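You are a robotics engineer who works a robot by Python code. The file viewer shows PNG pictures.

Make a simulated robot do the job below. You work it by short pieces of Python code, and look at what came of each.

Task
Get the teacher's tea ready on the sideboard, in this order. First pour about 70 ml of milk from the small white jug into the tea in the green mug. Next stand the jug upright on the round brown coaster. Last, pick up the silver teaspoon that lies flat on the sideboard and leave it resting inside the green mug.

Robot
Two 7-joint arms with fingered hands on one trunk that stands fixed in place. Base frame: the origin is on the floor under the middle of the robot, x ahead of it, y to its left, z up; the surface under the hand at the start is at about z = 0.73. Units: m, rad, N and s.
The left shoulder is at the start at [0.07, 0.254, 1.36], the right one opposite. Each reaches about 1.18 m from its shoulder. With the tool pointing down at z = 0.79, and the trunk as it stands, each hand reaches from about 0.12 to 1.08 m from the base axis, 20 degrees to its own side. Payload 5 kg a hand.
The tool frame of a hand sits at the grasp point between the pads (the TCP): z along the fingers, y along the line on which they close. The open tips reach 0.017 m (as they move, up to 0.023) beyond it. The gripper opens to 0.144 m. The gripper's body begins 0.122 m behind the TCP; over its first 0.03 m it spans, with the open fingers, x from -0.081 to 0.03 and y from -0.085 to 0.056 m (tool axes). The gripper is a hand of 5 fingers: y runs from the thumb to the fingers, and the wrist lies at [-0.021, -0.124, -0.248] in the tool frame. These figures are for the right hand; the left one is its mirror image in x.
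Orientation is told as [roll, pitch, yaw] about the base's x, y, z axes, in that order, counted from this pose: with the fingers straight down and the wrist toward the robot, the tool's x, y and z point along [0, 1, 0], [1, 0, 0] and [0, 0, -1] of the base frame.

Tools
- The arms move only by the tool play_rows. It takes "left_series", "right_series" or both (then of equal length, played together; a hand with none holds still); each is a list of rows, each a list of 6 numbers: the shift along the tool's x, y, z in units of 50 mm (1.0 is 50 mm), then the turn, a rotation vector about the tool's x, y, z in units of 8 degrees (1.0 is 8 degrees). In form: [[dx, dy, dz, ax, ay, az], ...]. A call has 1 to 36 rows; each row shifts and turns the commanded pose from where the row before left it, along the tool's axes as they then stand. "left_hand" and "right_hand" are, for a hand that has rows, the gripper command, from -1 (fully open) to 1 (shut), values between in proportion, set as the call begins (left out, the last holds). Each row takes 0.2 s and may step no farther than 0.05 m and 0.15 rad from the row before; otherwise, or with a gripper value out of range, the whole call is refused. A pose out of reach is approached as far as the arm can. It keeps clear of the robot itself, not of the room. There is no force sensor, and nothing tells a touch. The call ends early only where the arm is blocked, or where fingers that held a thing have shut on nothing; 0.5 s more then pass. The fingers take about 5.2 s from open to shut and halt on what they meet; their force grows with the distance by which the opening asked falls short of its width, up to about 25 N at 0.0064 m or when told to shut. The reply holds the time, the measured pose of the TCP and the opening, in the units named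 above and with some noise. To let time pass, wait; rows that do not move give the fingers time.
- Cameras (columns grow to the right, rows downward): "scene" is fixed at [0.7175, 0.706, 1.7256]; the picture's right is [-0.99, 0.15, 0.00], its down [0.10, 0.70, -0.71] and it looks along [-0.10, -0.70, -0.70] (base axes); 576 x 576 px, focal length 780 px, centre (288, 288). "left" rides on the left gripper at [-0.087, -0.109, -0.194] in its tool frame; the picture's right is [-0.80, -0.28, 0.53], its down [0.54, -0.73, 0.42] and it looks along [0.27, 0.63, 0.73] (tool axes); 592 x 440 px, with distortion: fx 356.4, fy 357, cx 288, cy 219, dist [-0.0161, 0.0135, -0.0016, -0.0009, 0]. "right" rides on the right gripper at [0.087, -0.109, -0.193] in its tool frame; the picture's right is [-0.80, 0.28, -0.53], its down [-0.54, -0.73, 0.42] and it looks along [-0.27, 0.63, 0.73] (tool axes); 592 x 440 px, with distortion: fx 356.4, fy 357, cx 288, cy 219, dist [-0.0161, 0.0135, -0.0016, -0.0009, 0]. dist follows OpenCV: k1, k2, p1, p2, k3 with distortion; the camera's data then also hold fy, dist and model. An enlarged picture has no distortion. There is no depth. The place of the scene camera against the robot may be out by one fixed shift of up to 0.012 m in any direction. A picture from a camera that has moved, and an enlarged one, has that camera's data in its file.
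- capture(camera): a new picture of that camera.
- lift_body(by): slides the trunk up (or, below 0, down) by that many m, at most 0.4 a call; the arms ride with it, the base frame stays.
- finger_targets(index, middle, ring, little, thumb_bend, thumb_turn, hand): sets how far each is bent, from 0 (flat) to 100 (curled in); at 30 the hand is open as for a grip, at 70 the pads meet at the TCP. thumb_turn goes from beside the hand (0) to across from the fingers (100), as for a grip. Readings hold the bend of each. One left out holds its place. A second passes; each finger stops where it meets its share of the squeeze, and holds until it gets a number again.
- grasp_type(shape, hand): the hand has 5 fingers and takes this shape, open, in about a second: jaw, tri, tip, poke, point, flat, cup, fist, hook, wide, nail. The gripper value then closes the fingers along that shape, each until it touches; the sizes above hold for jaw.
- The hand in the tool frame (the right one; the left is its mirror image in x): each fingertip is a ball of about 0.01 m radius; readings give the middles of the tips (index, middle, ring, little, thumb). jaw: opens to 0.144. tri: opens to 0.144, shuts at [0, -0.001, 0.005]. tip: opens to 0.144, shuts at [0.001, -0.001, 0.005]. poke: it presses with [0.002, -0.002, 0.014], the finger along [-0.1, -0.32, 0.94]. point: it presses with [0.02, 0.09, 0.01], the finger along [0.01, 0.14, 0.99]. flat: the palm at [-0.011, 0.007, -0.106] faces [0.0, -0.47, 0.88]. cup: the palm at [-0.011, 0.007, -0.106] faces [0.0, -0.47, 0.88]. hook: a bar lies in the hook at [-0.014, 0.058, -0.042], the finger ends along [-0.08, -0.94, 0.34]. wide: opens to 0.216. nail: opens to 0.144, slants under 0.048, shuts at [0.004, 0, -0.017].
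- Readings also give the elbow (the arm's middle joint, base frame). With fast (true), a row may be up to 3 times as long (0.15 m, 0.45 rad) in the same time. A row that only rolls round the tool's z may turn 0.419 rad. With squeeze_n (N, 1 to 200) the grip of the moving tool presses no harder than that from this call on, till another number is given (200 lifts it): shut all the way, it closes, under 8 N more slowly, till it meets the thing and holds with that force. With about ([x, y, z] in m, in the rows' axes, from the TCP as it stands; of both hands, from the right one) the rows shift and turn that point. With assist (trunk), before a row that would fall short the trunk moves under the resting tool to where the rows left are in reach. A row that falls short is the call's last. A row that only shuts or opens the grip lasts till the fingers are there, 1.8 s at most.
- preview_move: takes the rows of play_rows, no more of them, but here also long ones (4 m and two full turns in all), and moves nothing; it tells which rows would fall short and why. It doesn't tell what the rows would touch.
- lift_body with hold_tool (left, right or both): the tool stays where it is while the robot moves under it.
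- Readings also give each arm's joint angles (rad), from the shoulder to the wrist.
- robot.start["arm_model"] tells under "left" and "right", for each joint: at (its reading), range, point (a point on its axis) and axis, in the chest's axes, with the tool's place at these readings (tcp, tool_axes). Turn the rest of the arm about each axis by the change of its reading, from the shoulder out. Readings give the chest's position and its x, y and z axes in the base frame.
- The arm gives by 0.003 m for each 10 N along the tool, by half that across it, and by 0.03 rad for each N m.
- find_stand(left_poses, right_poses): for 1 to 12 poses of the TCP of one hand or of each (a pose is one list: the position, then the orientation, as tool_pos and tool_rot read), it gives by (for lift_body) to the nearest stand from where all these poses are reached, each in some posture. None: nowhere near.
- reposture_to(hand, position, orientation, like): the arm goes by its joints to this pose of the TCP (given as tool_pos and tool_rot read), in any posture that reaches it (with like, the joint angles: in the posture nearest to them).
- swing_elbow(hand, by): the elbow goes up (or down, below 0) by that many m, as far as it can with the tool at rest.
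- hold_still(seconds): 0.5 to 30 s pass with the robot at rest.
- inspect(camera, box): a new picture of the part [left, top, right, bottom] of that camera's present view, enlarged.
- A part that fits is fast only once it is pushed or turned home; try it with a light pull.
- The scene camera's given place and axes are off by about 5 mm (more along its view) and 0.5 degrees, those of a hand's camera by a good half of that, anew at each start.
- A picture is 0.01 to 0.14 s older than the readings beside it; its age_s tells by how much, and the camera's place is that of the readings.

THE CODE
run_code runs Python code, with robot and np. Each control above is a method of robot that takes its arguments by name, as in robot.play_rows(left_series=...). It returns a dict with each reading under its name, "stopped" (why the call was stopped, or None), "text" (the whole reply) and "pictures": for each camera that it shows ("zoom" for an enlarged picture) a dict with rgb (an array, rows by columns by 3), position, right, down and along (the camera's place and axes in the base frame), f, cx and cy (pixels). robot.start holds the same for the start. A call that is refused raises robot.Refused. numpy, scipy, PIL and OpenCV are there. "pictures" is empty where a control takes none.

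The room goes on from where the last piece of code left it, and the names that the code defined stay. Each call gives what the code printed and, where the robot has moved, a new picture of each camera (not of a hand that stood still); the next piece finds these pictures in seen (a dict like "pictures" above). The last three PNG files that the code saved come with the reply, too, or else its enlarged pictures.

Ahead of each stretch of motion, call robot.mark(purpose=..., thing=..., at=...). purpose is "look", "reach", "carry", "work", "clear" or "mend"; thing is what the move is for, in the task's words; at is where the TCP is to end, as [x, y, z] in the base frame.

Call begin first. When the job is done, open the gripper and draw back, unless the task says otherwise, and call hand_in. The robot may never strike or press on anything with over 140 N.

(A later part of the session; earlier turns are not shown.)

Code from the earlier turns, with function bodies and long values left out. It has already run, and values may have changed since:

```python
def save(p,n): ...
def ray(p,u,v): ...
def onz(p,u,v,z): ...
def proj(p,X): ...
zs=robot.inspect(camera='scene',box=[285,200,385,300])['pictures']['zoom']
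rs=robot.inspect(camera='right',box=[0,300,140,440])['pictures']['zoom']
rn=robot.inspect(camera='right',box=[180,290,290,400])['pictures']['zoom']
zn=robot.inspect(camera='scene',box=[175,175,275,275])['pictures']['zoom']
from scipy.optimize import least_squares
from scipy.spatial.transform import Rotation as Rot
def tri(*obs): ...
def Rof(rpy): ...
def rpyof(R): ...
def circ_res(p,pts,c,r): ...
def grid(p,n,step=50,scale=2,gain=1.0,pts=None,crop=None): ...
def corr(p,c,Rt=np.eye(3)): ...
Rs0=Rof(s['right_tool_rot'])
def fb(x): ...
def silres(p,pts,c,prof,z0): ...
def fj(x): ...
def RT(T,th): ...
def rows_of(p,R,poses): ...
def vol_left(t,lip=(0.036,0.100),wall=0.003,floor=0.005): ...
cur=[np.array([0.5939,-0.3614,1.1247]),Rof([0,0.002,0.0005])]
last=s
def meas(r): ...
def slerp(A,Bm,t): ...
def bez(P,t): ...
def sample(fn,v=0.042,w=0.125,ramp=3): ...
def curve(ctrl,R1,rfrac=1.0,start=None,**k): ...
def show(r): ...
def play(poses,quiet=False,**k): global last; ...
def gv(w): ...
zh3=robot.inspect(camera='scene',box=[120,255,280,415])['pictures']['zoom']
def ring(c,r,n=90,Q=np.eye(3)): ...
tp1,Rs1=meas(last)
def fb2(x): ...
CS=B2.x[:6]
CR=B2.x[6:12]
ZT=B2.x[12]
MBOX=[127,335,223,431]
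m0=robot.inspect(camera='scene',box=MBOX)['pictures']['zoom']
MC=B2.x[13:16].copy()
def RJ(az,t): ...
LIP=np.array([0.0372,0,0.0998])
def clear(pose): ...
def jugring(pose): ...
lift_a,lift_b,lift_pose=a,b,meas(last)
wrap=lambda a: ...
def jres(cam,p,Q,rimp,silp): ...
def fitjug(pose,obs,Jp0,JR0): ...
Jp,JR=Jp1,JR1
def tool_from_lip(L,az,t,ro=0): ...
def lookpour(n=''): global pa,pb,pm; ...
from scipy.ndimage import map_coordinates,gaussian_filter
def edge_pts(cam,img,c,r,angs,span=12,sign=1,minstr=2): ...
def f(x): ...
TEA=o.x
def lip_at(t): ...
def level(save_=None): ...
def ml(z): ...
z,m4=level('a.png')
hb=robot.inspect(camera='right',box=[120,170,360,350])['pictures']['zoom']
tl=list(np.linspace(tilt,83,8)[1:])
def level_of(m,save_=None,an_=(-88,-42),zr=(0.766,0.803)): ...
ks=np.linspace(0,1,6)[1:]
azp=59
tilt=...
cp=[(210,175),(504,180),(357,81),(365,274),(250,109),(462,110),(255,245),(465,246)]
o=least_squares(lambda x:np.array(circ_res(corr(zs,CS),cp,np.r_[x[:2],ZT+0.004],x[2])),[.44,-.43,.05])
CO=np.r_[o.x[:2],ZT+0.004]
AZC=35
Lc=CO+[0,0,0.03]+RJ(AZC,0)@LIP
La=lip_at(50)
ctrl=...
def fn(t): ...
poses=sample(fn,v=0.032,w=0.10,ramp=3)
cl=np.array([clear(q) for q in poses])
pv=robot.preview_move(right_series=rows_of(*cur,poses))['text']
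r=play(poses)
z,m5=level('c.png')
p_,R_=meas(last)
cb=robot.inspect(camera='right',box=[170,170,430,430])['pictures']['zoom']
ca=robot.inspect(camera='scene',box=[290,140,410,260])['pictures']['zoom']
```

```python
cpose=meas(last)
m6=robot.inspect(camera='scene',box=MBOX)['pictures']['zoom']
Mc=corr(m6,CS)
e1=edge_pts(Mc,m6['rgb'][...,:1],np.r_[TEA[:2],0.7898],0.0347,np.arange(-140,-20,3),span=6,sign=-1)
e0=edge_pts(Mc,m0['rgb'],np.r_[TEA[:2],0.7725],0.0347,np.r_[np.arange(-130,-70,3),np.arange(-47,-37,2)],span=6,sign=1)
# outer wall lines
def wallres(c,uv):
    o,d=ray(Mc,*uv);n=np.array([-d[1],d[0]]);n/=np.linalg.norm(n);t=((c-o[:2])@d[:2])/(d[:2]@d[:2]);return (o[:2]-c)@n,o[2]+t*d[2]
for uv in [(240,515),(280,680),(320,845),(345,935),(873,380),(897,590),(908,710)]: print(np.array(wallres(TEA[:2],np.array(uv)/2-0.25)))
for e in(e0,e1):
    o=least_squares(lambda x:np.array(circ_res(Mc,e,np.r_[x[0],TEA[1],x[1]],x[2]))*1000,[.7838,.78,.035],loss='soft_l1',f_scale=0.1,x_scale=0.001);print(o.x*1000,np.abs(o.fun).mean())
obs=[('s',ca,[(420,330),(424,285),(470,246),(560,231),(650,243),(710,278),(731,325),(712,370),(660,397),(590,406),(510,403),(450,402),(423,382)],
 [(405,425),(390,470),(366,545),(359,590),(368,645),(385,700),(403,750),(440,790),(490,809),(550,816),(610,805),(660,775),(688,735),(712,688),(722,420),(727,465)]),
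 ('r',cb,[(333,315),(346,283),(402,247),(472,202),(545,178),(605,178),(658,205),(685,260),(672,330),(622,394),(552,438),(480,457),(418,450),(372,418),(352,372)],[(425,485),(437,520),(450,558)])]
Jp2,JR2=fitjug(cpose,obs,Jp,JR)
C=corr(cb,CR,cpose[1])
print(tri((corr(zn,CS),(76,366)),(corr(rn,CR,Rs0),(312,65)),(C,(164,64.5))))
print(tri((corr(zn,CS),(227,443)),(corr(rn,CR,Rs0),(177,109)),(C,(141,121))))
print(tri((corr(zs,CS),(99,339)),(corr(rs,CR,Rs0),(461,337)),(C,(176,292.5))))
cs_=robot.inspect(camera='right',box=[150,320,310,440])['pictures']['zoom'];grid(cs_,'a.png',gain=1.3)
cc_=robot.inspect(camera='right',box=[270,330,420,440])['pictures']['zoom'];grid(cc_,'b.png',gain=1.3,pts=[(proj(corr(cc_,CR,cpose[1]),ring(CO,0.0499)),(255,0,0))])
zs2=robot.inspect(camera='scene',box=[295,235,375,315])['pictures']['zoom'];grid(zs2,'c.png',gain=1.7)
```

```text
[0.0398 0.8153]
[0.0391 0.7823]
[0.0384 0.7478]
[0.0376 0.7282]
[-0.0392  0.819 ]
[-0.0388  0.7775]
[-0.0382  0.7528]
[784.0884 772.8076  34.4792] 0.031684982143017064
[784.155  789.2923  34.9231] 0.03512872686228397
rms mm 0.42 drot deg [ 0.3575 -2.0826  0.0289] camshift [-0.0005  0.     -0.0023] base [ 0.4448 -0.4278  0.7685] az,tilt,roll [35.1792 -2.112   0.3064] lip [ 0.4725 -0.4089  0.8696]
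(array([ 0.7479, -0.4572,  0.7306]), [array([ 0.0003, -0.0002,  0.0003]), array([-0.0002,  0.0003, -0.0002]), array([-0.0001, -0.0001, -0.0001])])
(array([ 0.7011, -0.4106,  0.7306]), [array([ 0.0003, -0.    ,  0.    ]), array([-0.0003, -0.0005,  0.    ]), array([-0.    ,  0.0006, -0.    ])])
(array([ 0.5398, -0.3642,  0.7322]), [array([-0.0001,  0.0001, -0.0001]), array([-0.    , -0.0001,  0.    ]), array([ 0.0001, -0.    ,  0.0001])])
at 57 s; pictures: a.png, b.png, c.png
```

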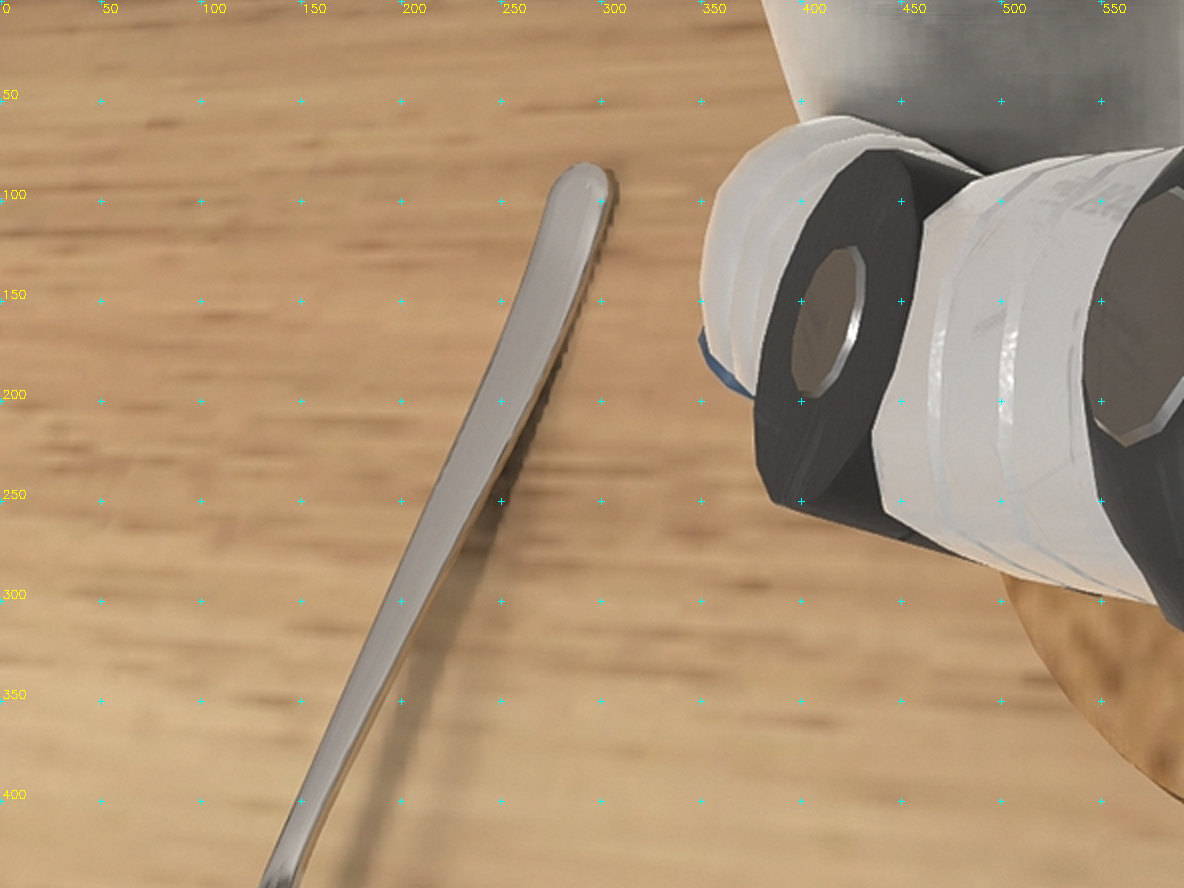

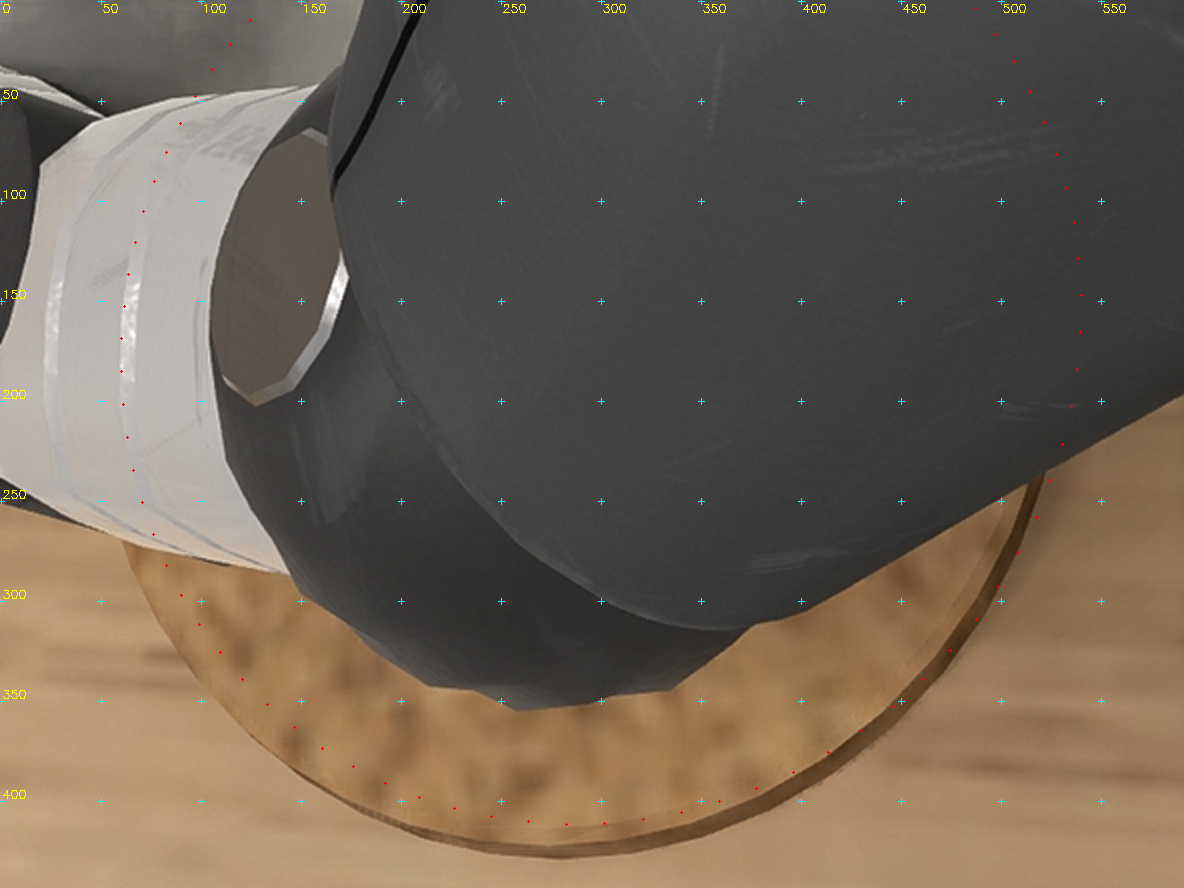

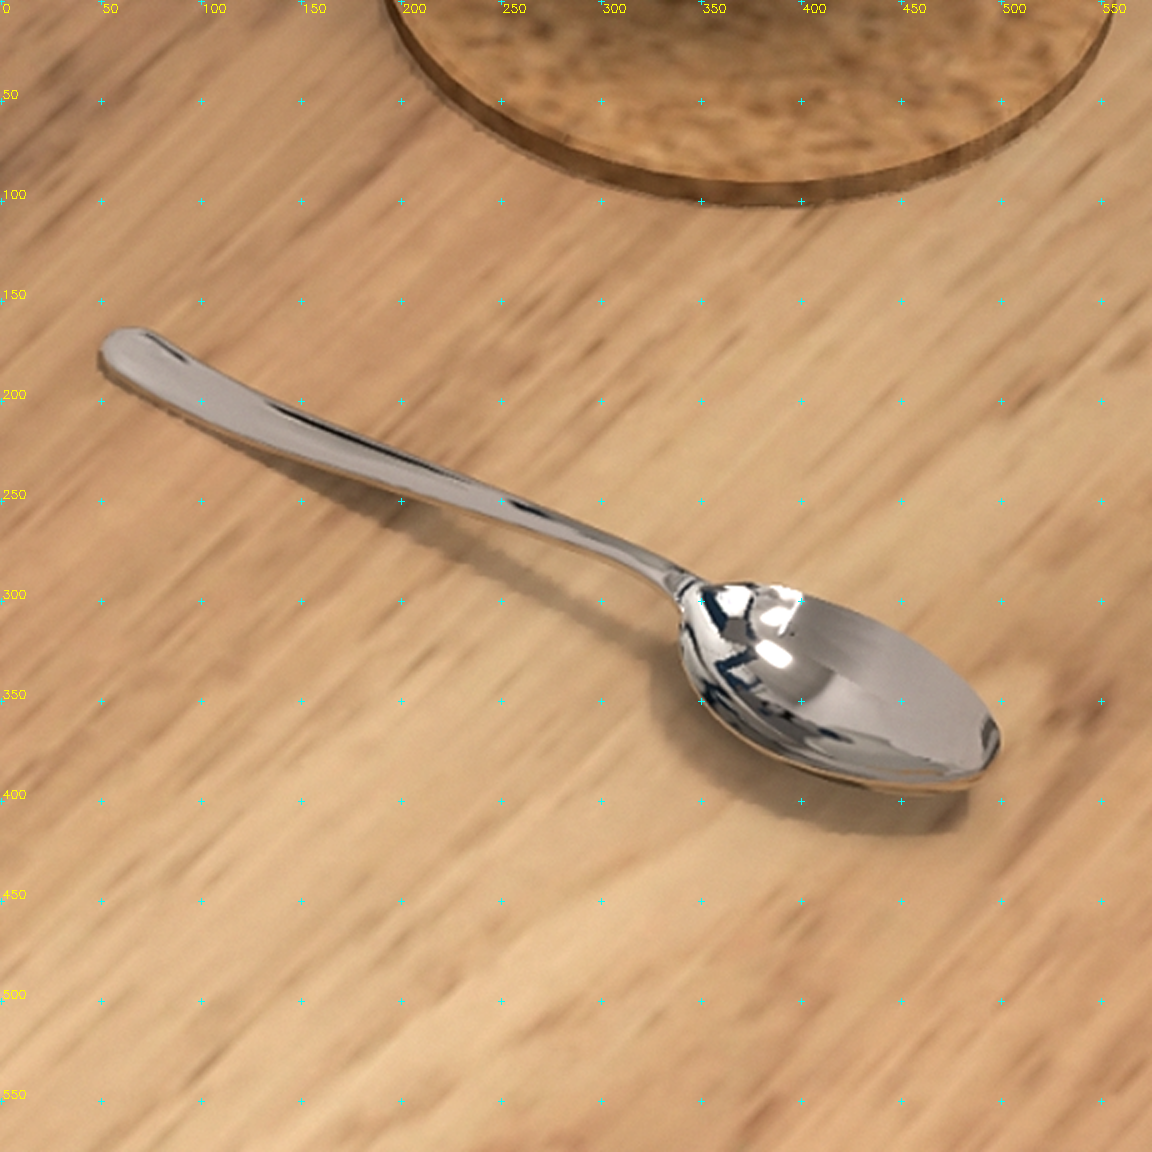

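```python
Jp,JR=Jp2,JR2
cur[0],cur[1]=meas(last)
pt,Rt=tool_from_lip(np.array([0.4405,-0.4283,0.7328])+RJ(AZC,0)@LIP,AZC,0)
robot.mark(purpose='carry',thing='small white jug to the round brown coaster',at=pt.tolist())
p0,R0_=cur[0].copy(),cur[1].copy()
poses=[(np.r_[p0[:2]+(pt-p0)[:2]*min(1,k/0.8),p0[2]+(pt-p0)[2]*k],slerp(R0_,Rt,min(1,k/0.8))) for k in (0.12,0.35,0.6,0.8,0.91,0.97,1)]
r=play(poses)
p_,R_=meas(last)
db=robot.inspect(camera='right',box=[170,170,430,430])['pictures']['zoom']
grid(db,'b.png',gain=1.3,pts=[(proj(corr(db,CR,R_),jugring(meas(last))),(255,0,0))])
da=robot.inspect(camera='scene',box=[290,140,410,260])['pictures']['zoom'];grid(da,'a.png',gain=1.7,pts=[(proj(corr(da,CS),ring(CO+[0,0,.002],0.028)),(255,0,0))])
```

```text
stopped None t 59.2 pos [ 0.4465 -0.4249  0.7956] err [ 0.001  -0.0024  0.0023] roterr [-0.0019 -0.0039  0.0019] w 0.0581
bend [55.0, 51.0, 53.0, 55.0, 55.0, 100.0] tips [[0.0096, 0.0376, 0.0049], [-0.0156, 0.0451, 0.0048], [-0.039, 0.0419, 0.0008], [-0.0598, 0.04, -0.0172], [0.0003, -0.0371, 0.004]]
q [-0.869, 0.649, 0.108, 2.124, -0.641, -0.356, 2.47] elbow [-0.1895, -0.5394, 1.0993] chest [0.0017, 0.0006, 1.3592]
at 59 s; pictures: scene, right, b.png, a.png
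```

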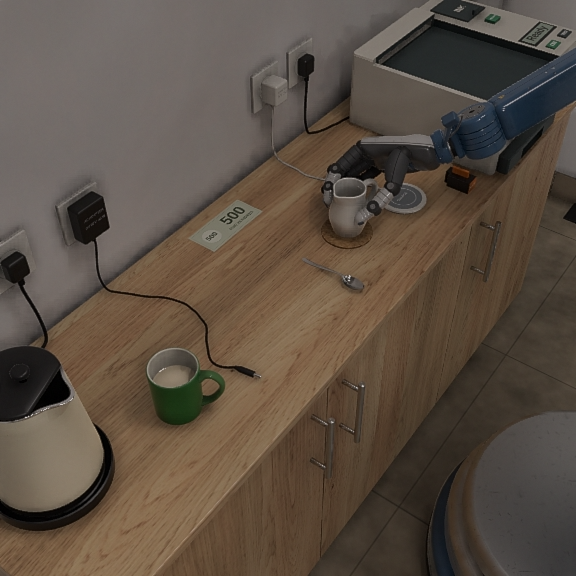

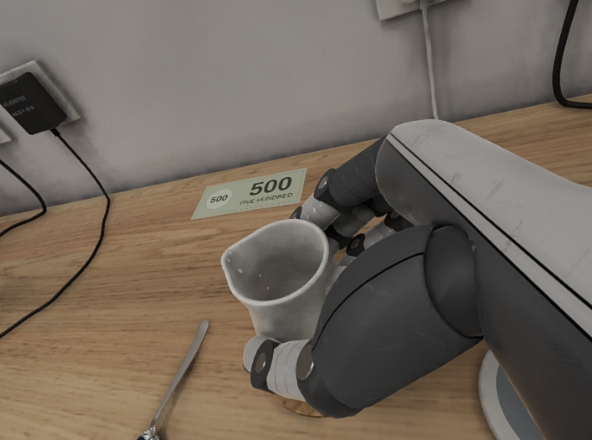

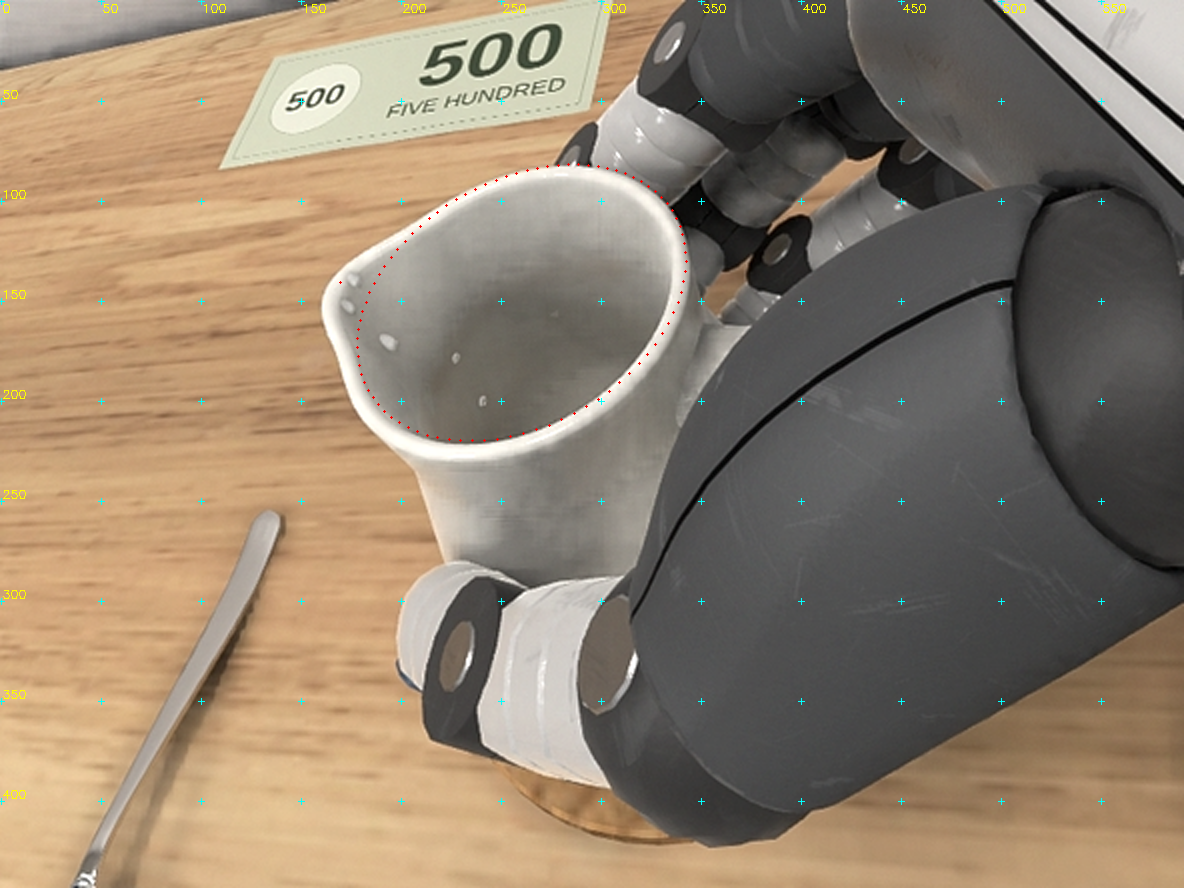

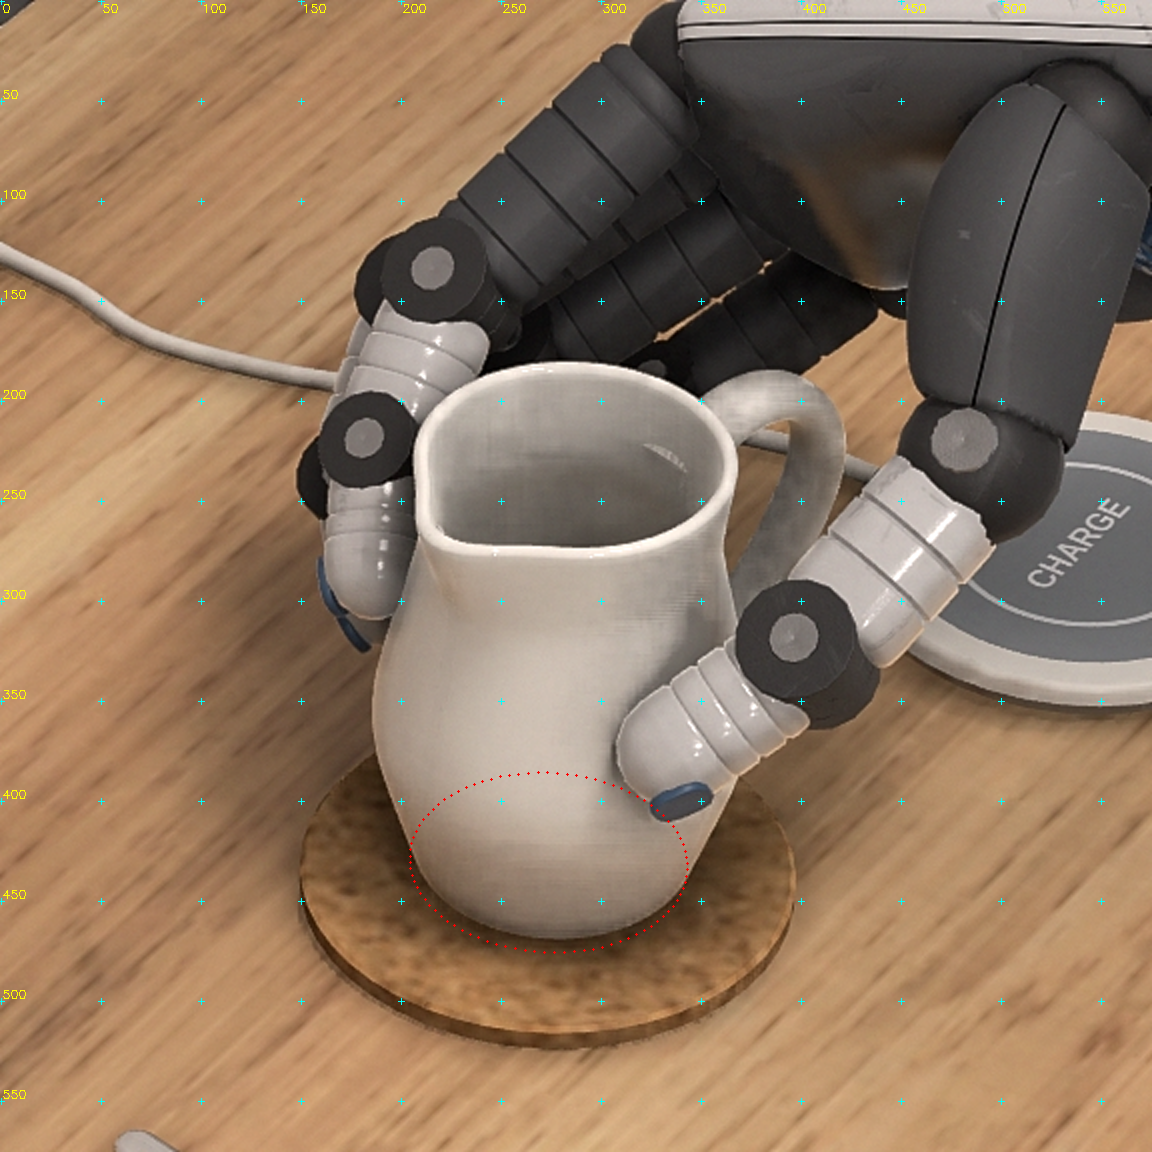

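```python
dpose=meas(last)
ds=robot.inspect(camera='right',box=[90,305,270,440])['pictures']['zoom'];grid(ds,'a.png',gain=1.3)
D=corr(db,CR,dpose[1]);Z2=corr(zs2,CS)
END,e=tri((Z2,(52,169)),(corr(rs,CR,Rs0),(461,337)),(C,(176,292.5)),(D,(136,255.5)));print(END,e)
NECK,e=tri((Z2,(343,293)),(corr(rs,CR,Rs0),(200,436)),(D,(42,440)));print(NECK,e)
u_=NECK-END;u_[2]=0;u_/=np.linalg.norm(u_);n_=np.array([u_[1],-u_[0],0]);print('az',np.degrees(np.arctan2(u_[1],u_[0])),n_)
def onplane(cam,uv,c,n):
    o,d=ray(cam,*uv);return o+d*((c-o)@n)/(d@n)
for uv in [(125,350),(200,396),(280,430),(360,459),(440,486),(520,514),(600,544),(650,567),(686,586),(990,765)]:
    P=onplane(Z2,np.array(uv)/2,END,n_);print('s',round((P-END)@u_,4),round(P[2]-0.7306,4))
for a_,b_ in [((548,200),(608,200)),((517,300),(579,300)),((475,400),(535,400)),((429,500),(483,500)),((385,600),(432,600)),((343,700),(386,700)),((300,800),(337,800))]:
    cam=corr(cs_,CR,cpose[1]);P=onplane(cam,(np.array(a_)+b_)/4,END,n_);print('h',round((P-END)@u_,4),round(P[2]-0.7306,4),'w',round((onz(cam,*np.array(a_)/2,P[2])-onz(cam,*np.array(b_)/2,P[2]))@n_,4))
def tooluv(cam,pose,uv,x=0):
    p,R=pose;return R.T@(onplane(cam,np.array(uv)/2,p+R[:,0]*x,R[:,0])-p)
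for nm,uv,x in [('cmc',(975,225),0.01),('mcp',(955,595),0.012),('ip',(890,870),0.011),('o1',(1060,280),0.008),('o2',(1060,550),0.003),('iPIP',(253,470),0.019),('iDIP',(170,655),0.018),('iMCP',(510,230),0.008)]: print(nm,tooluv(corr(zh3,CS),(tp1,Rs1),uv,x))
for nm,uv,x in [('cmc',(960,130),0.01),('mcp',(908,510),0.012),('ip',(772,755),0.011),('o1',(1042,190),0.008),('o2',(1020,470),0.003)]: print(nm,tooluv(corr(lift_a,CS),lift_pose,uv,x))
```

```text
[ 0.5395 -0.3641  0.7326] [array([-0.0003,  0.0004, -0.0004]), array([-0.0002, -0.0001, -0.    ]), array([0.0002, 0.0001, 0.0002]), array([ 0.0003, -0.0005,  0.0003])]
[ 0.477  -0.2943  0.7445] [array([-0.0002,  0.0006, -0.0006]), array([-0.0004, -0.0008,  0.    ]), array([0.0006, 0.0002, 0.0005])]
az 131.85466996364394 [0.7448 0.6672 0.    ]
s 0.0031 0.0025
s 0.0156 0.0016
s 0.0287 0.0034
s 0.0417 0.006
s 0.0545 0.0089
s 0.0672 0.0116
s 0.0798 0.0139
s 0.0876 0.0147
s 0.0932 0.0148
s 0.1402 0.0127
h 0.0051 0.0016 w 0.0094
h 0.0182 0.0008 w 0.0094
h 0.0317 0.0026 w 0.0089
h 0.0448 0.0054 w 0.0077
h 0.057 0.0078 w 0.0065
h 0.0683 0.0094 w 0.0058
h 0.0791 0.0113 w 0.0049
cmc [ 0.01   -0.0385 -0.1394]
mcp [ 0.012  -0.0625 -0.075 ]
ip [ 0.011  -0.0703 -0.0262]
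o1 [ 0.008  -0.0568 -0.1353]
o2 [ 0.003  -0.0743 -0.0901]
iPIP [ 0.019   0.0684 -0.0524]
iDIP [ 0.018   0.0692 -0.0162]
iMCP [ 0.008   0.0458 -0.1113]
cmc [ 0.01   -0.0396 -0.1389]
mcp [ 0.012  -0.0599 -0.0731]
ip [ 0.011  -0.0537 -0.0247]
o1 [ 0.008  -0.0583 -0.1346]
o2 [ 0.003  -0.0736 -0.087 ]
at 59 s; pictures: a.png
```

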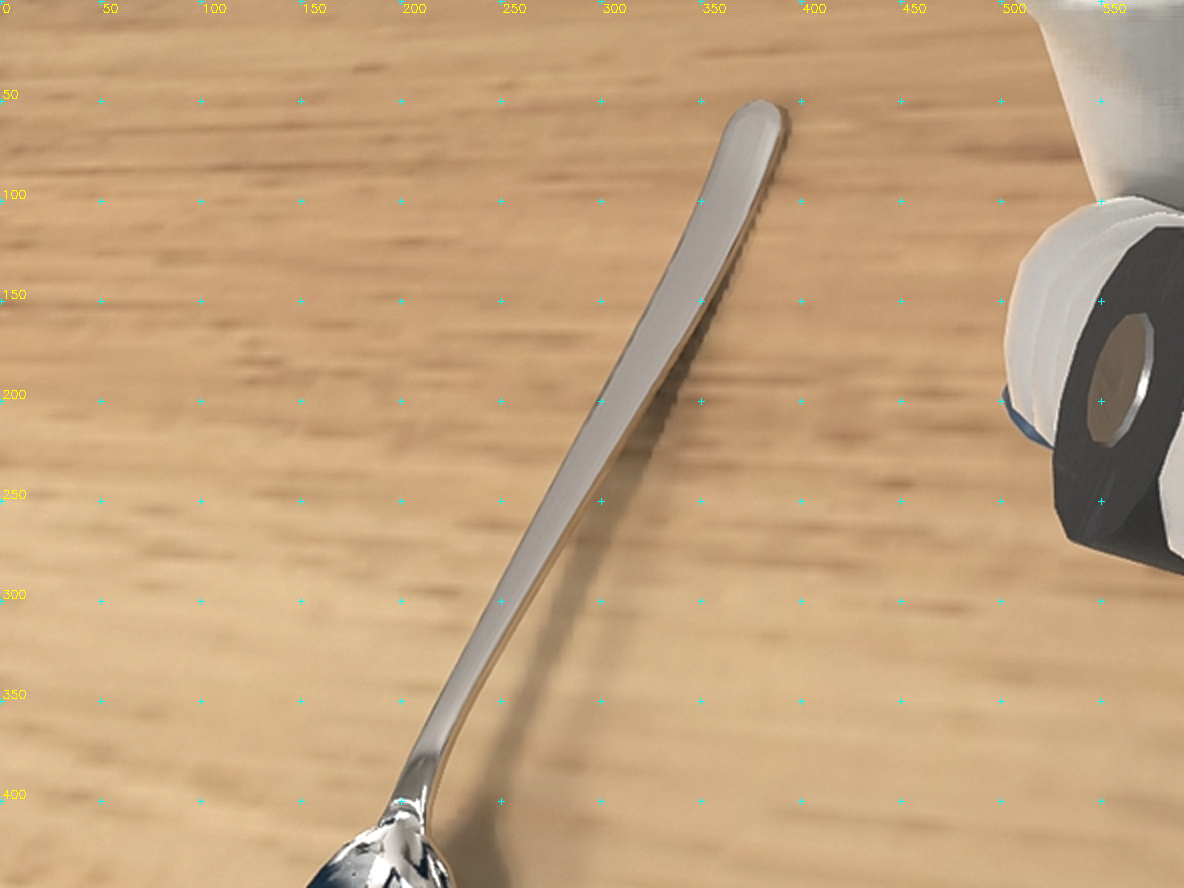

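```python
ZS=0.7303
SG=END+u_*0.038;SG[2]=ZS
Rsp=np.stack([u_,n_,[0,0,-1.]],1);print(np.linalg.det(Rsp),rpyof(Rsp),SG)
cur[0],cur[1]=meas(last)
p0,R0_=cur[0].copy(),cur[1].copy()
Pm=np.array([0.462,-0.402,0.925])
def fn(t):
    p=bez([p0,p0+[-0.004,-0.003,0.08],p0+[0,0,0.12],Pm],t)
    k=np.clip((t-0.4)/0.6,0,1)
    return p,slerp(R0_,Rsp,0.3*k**1.6)
up=sample(fn,v=0.035)
pv=robot.preview_move(right_series=rows_of(*cur,up+[(SG+[0,0,0.11],Rsp),(SG,Rsp)]))['text'];print(len(up),pv)
assert pv.startswith('every')
robot.mark(purpose='clear',thing='small white jug',at=Pm.tolist())
r=play([(p0,R0_)],right_hand=gv(0.112))
assert r['right_grip_width']>0.098
r=play(up)
```

```text
1.0 [0.     0.     0.7305] [ 0.5141 -0.3358  0.7303]
10 every row is in reach
right fingertips at the last pose, as now bent (base frame): [[0.536, -0.303, 0.722], [0.558, -0.315, 0.722], [0.572, -0.335, 0.727], [0.584, -0.352, 0.744], [0.485, -0.359, 0.723]]
stopped None t 61.3 pos [ 0.4456 -0.4239  0.793 ] err [-0.0009  0.001  -0.0026] roterr [-0.0002  0.0036 -0.001 ] w 0.1128
bend [39.0, 38.0, 39.0, 40.0, 39.0, 99.0] tips [[0.0084, 0.0656, 0.0061], [-0.0149, 0.0677, 0.0045], [-0.0388, 0.0671, 0.001], [-0.061, 0.0672, -0.0212], [-0.0004, -0.0682, 0.004]]
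q [-0.867, 0.651, 0.106, 2.121, -0.639, -0.356, 2.47] elbow [-0.1899, -0.5383, 1.0915] chest [0.0019, 0.0003, 1.3591]
stopped None t 63.6 pos [ 0.4623 -0.4011  0.9226] err [ 0.0003  0.0009 -0.0024] roterr [-0.0022  0.0017 -0.0025] w 0.112
bend [39.0, 39.0, 39.0, 41.0, 39.0, 99.0] tips [[0.0084, 0.0656, 0.0061], [-0.0149, 0.067, 0.0053], [-0.0388, 0.0671, 0.001], [-0.0605, 0.0644, -0.0195], [-0.0004, -0.0682, 0.004]]
q [-1.171, 1.082, 0.438, 2.36, -0.223, -0.365, 2.028] elbow [-0.1077, -0.6705, 1.2502] chest [0.0028, 0.0003, 1.361]
at 64 s; pictures: scene, right
```

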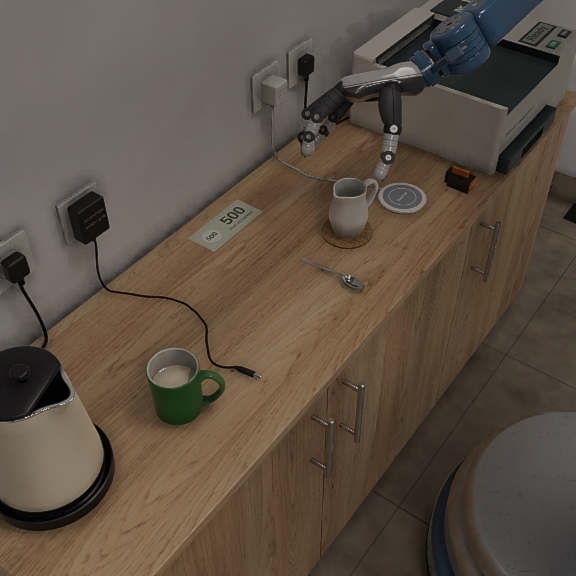

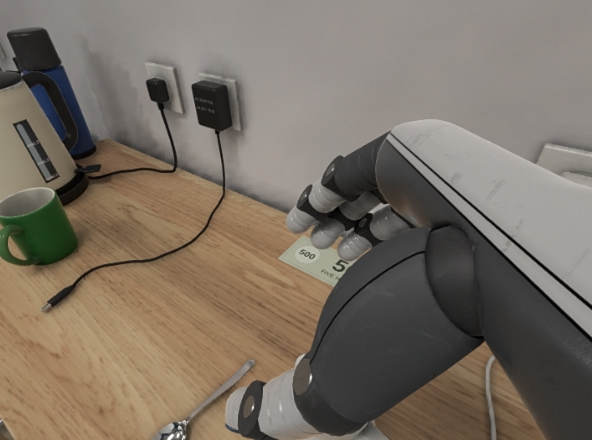

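```python
jz0=robot.inspect(camera='scene',box=[300,160,396,256])['pictures']['zoom']
robot.mark(purpose='reach',thing='silver teaspoon',at=SG.tolist())
last=robot.grasp_type(shape='nail',hand='right');show(last)
cur[0],cur[1]=meas(last)
Pa=SG-0.004*u_+0.012*n_+[0,0,0.085]
poses=curve([np.array([0.505,-0.35,0.935]),Pa+0.004*n_+[0,0,0.09],Pa],Rsp,rfrac=0.6,v=0.02,w=0.10)
ins=[(MC+[0,0,0.13],RT(160,152)),(MC+[0,0,0.015],RT(160,152))]
pv=robot.preview_move(right_series=rows_of(*cur,poses+[(SG,Rsp),(SG+[0,0,.15],Rsp)]+ins))['text'];print(len(poses),pv)
for q in poses: print(q[0],(q[0]+q[1]@[0,-0.07,0.014]))
assert pv.startswith('every')
r=play(poses,right_hand=gv(0.020))
p_,R_=meas(last);apose=meas(last)
sa=robot.inspect(camera='scene',box=[265,160,405,300])['pictures']['zoom']
tips=p_+np.array(last['right_fingertips'])@R_.T
grid(sa,'a.png',gain=1.7,pts=[(proj(corr(sa,CS),tips),(255,0,0))])
sb=robot.inspect(camera='right',box=[170,200,400,380])['pictures']['zoom']
spl=np.array([END+u_*s_+[0,0,h_-0.002] for s_,h_ in [(0,.002),(.016,.0013),(.03,.003),(.038,.0046),(.055,.008),(.068,.0105),(.08,.013),(.093,.014),(.14,.012)]])
grid(sb,'b.png',gain=1.3,pts=[(proj(corr(sb,CR,R_),tips),(255,0,0)),(proj(corr(sb,CR,R_),spl),(0,0,255))])
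```

```text
stopped None t 64.5 pos [ 0.4622 -0.4011  0.9228] err [ 0.0002  0.0009 -0.0022] roterr [-0.     -0.0005 -0.0039] w 0.1423
bend [30.0, 90.0, 93.0, 93.0, 31.0, 98.0] tips [[-0.0007, 0.0812, 0.0039], [-0.0132, -0.0055, -0.0611], [-0.0352, -0.0095, -0.0741], [-0.053, -0.0119, -0.0802], [0.0008, -0.0832, 0.0035]]
q [-1.169, 1.08, 0.436, 2.36, -0.223, -0.367, 2.032] elbow [-0.1075, -0.6747, 1.2451] chest [0.0026, 0.0004, 1.361]
20 every row is in reach
right fingertips at the last pose, as now bent (base frame): [[0.812, 0.019, 0.838], [0.736, -0.043, 0.88], [0.733, -0.048, 0.907], [0.734, -0.051, 0.924], [0.756, -0.134, 0.839]]
[ 0.4634 -0.3997  0.9231] [ 0.4064 -0.3641  0.899 ]
[ 0.4665 -0.396   0.9239] [ 0.4079 -0.3636  0.899 ]
[ 0.4713 -0.3903  0.9248] [ 0.4106 -0.3634  0.8988]
[ 0.4767 -0.384   0.9253] [ 0.4138 -0.3636  0.8984]
[ 0.4818 -0.3781  0.9253] [ 0.4174 -0.3644  0.8978]
[ 0.4867 -0.3726  0.9247] [ 0.4213 -0.3657  0.8971]
[ 0.4913 -0.3674  0.9236] [ 0.4254 -0.3674  0.8961]
[ 0.4957 -0.3625  0.9218] [ 0.4299 -0.3695  0.895 ]
[ 0.4997 -0.3581  0.9195] [ 0.4346 -0.3718  0.8937]
[ 0.5035 -0.3539  0.9165] [ 0.4396 -0.3743  0.8921]
[ 0.507  -0.3501  0.9129] [ 0.4449 -0.377   0.8903]
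[ 0.5103 -0.3467  0.9087] [ 0.4504 -0.3797  0.8882]
[ 0.5132 -0.3436  0.9038] [ 0.4562 -0.3825  0.8857]
[ 0.5159 -0.3408  0.8983] [ 0.4621 -0.3852  0.883 ]
[ 0.5201 -0.3365  0.8858] [ 0.468  -0.3832  0.8718]
[ 0.5238 -0.3327  0.8667] [ 0.4717 -0.3794  0.8527]
[ 0.5256 -0.331   0.847 ] [ 0.4735 -0.3777  0.833 ]
[ 0.526  -0.3306  0.8299] [ 0.4739 -0.3773  0.8159]
[ 0.5259 -0.3307  0.8193] [ 0.4737 -0.3774  0.8053]
[ 0.5258 -0.3308  0.8153] [ 0.4736 -0.3775  0.8013]
stopped None t 69.2 pos [ 0.5239 -0.33    0.8147] err [-0.0019  0.0008 -0.0006] roterr [-0.0018  0.0051 -0.0025] w 0.0217
bend [72.0, 93.0, 95.0, 96.0, 50.0, 100.0] tips [[0.0044, 0.0213, -0.0155], [-0.0125, -0.0046, -0.0668], [-0.035, -0.0101, -0.0782], [-0.0511, -0.0119, -0.0876], [0.003, -0.0208, -0.0182]]
q [-1.154, 2.267, 0.136, 2.108, -0.635, -0.342, 2.225] elbow [0.3631, -0.6121, 1.4502] chest [0.0056, 0.0014, 1.3591]
at 69 s; pictures: scene, right, a.png, b.png
```

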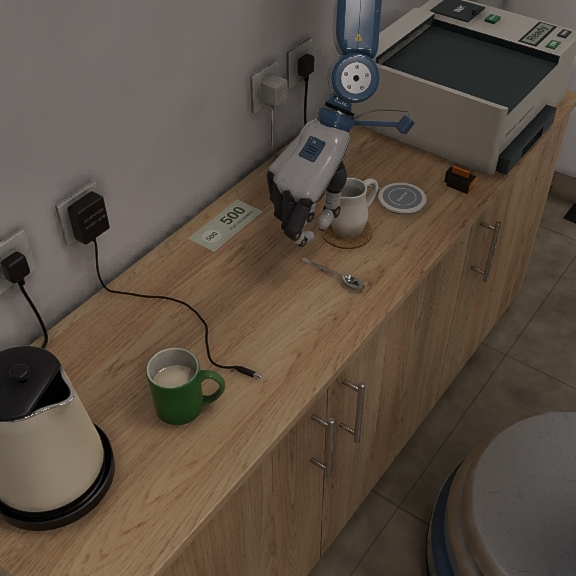

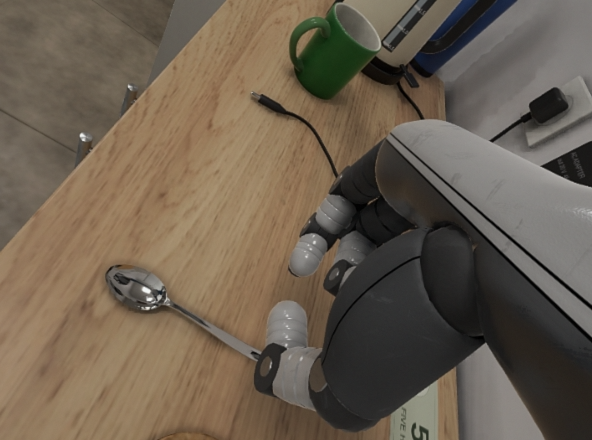

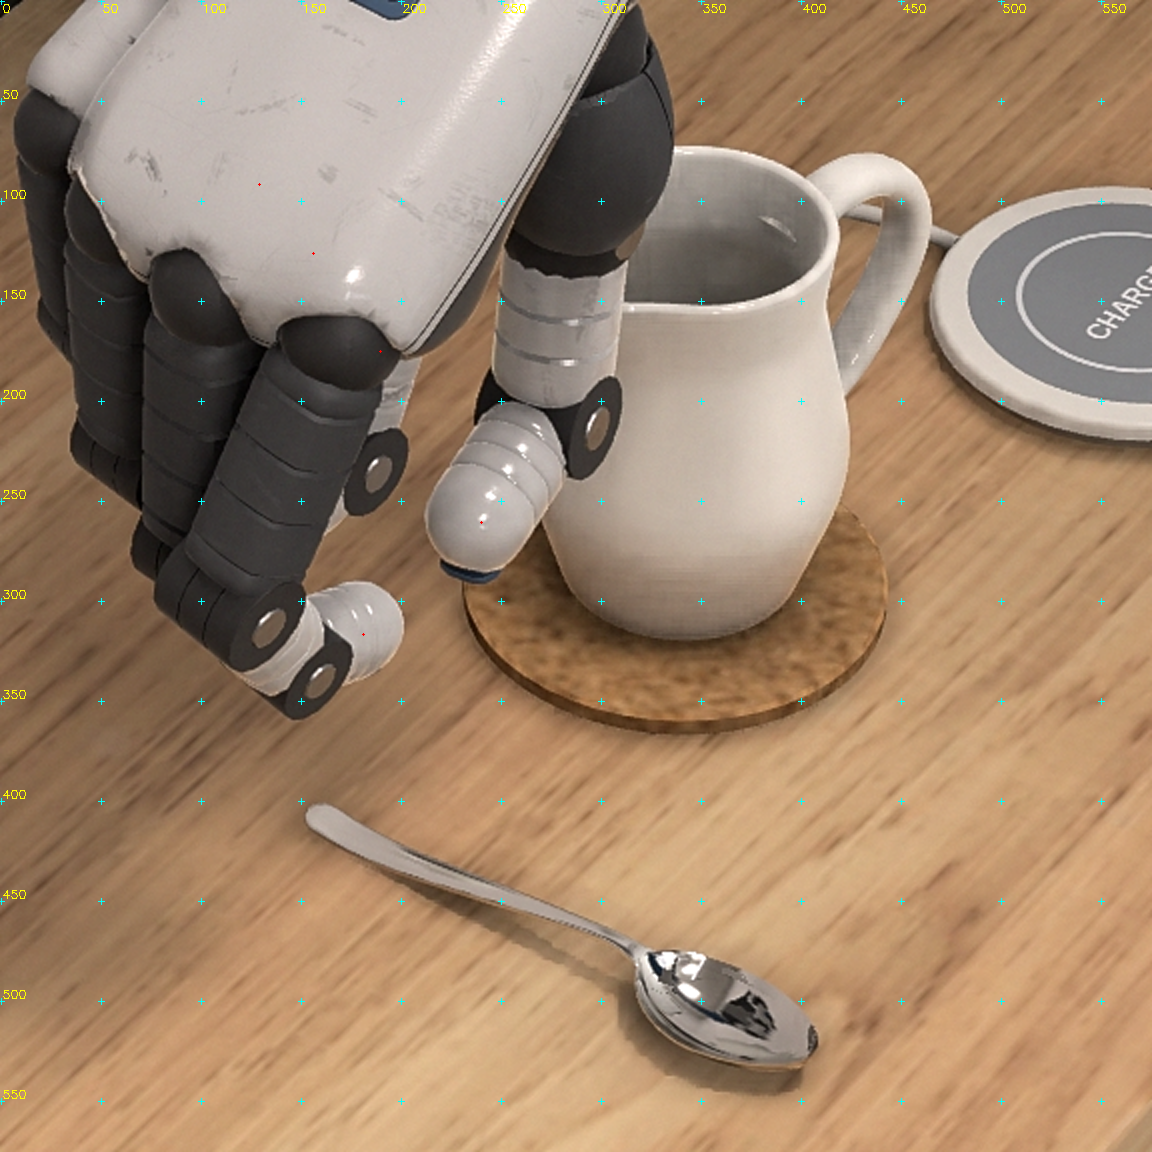

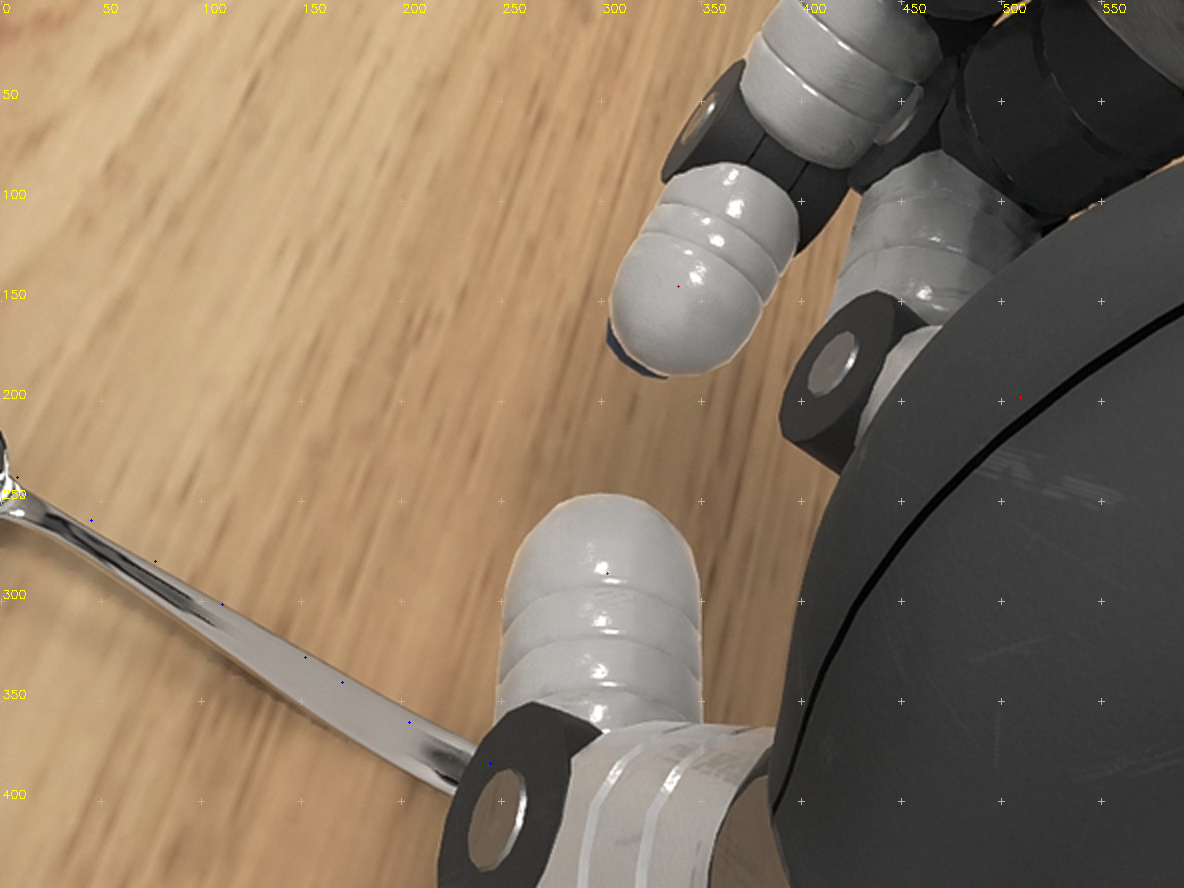

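```python
cur[0],cur[1]=meas(last)
Pb=SG-0.004*u_-0.0008*n_;Pb[2]=0.7335
poses=curve([Pb+0.006*n_+[0,0,0.035],Pb+[0,0,0.02],Pb],Rsp,v=0.02)
robot.mark(purpose='reach',thing='silver teaspoon',at=[float(Pb[0]),float(Pb[1]),0.725])
r=play(poses)
def lookspoon():
    global sa,sb
    p_,R_=meas(last)
    sa=robot.inspect(camera='scene',box=[280,205,376,301])['pictures']['zoom']
    tips=p_+np.array(last['right_fingertips'])@R_.T
    grid(sa,'a.png',gain=1.9,pts=[(proj(corr(sa,CS),tips),(255,0,0))])
    sb=robot.inspect(camera='right',box=[215,220,375,340])['pictures']['zoom']
    grid(sb,'b.png',gain=1.4,pts=[(proj(corr(sb,CR,R_),tips),(255,0,0)),(proj(corr(sb,CR,R_),spl),(0,0,255))])
    print('cam in tool',R_.T@(sb['position']-p_))
lookspoon()
```

```text
stopped None t 70.2 pos [ 0.5246 -0.3317  0.8076] err [0.0084 0.0076 0.0741] roterr [0.003  0.0027 0.0075] w 0.0217
bend [72.0, 93.0, 95.0, 96.0, 50.0, 100.0] tips [[0.0044, 0.0213, -0.0155], [-0.0125, -0.0046, -0.0668], [-0.035, -0.0101, -0.0782], [-0.0511, -0.0119, -0.0876], [0.003, -0.0208, -0.0182]]
q [-1.159, 2.487, -0.017, 2.093, -0.925, -0.517, 2.655] elbow [0.4224, -0.5395, 1.4776] chest [0.0054, 0.001, 1.3605]
cam in tool [ 0.0874 -0.1097 -0.1938]
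at 70 s; pictures: scene, right, a.png, b.png
```

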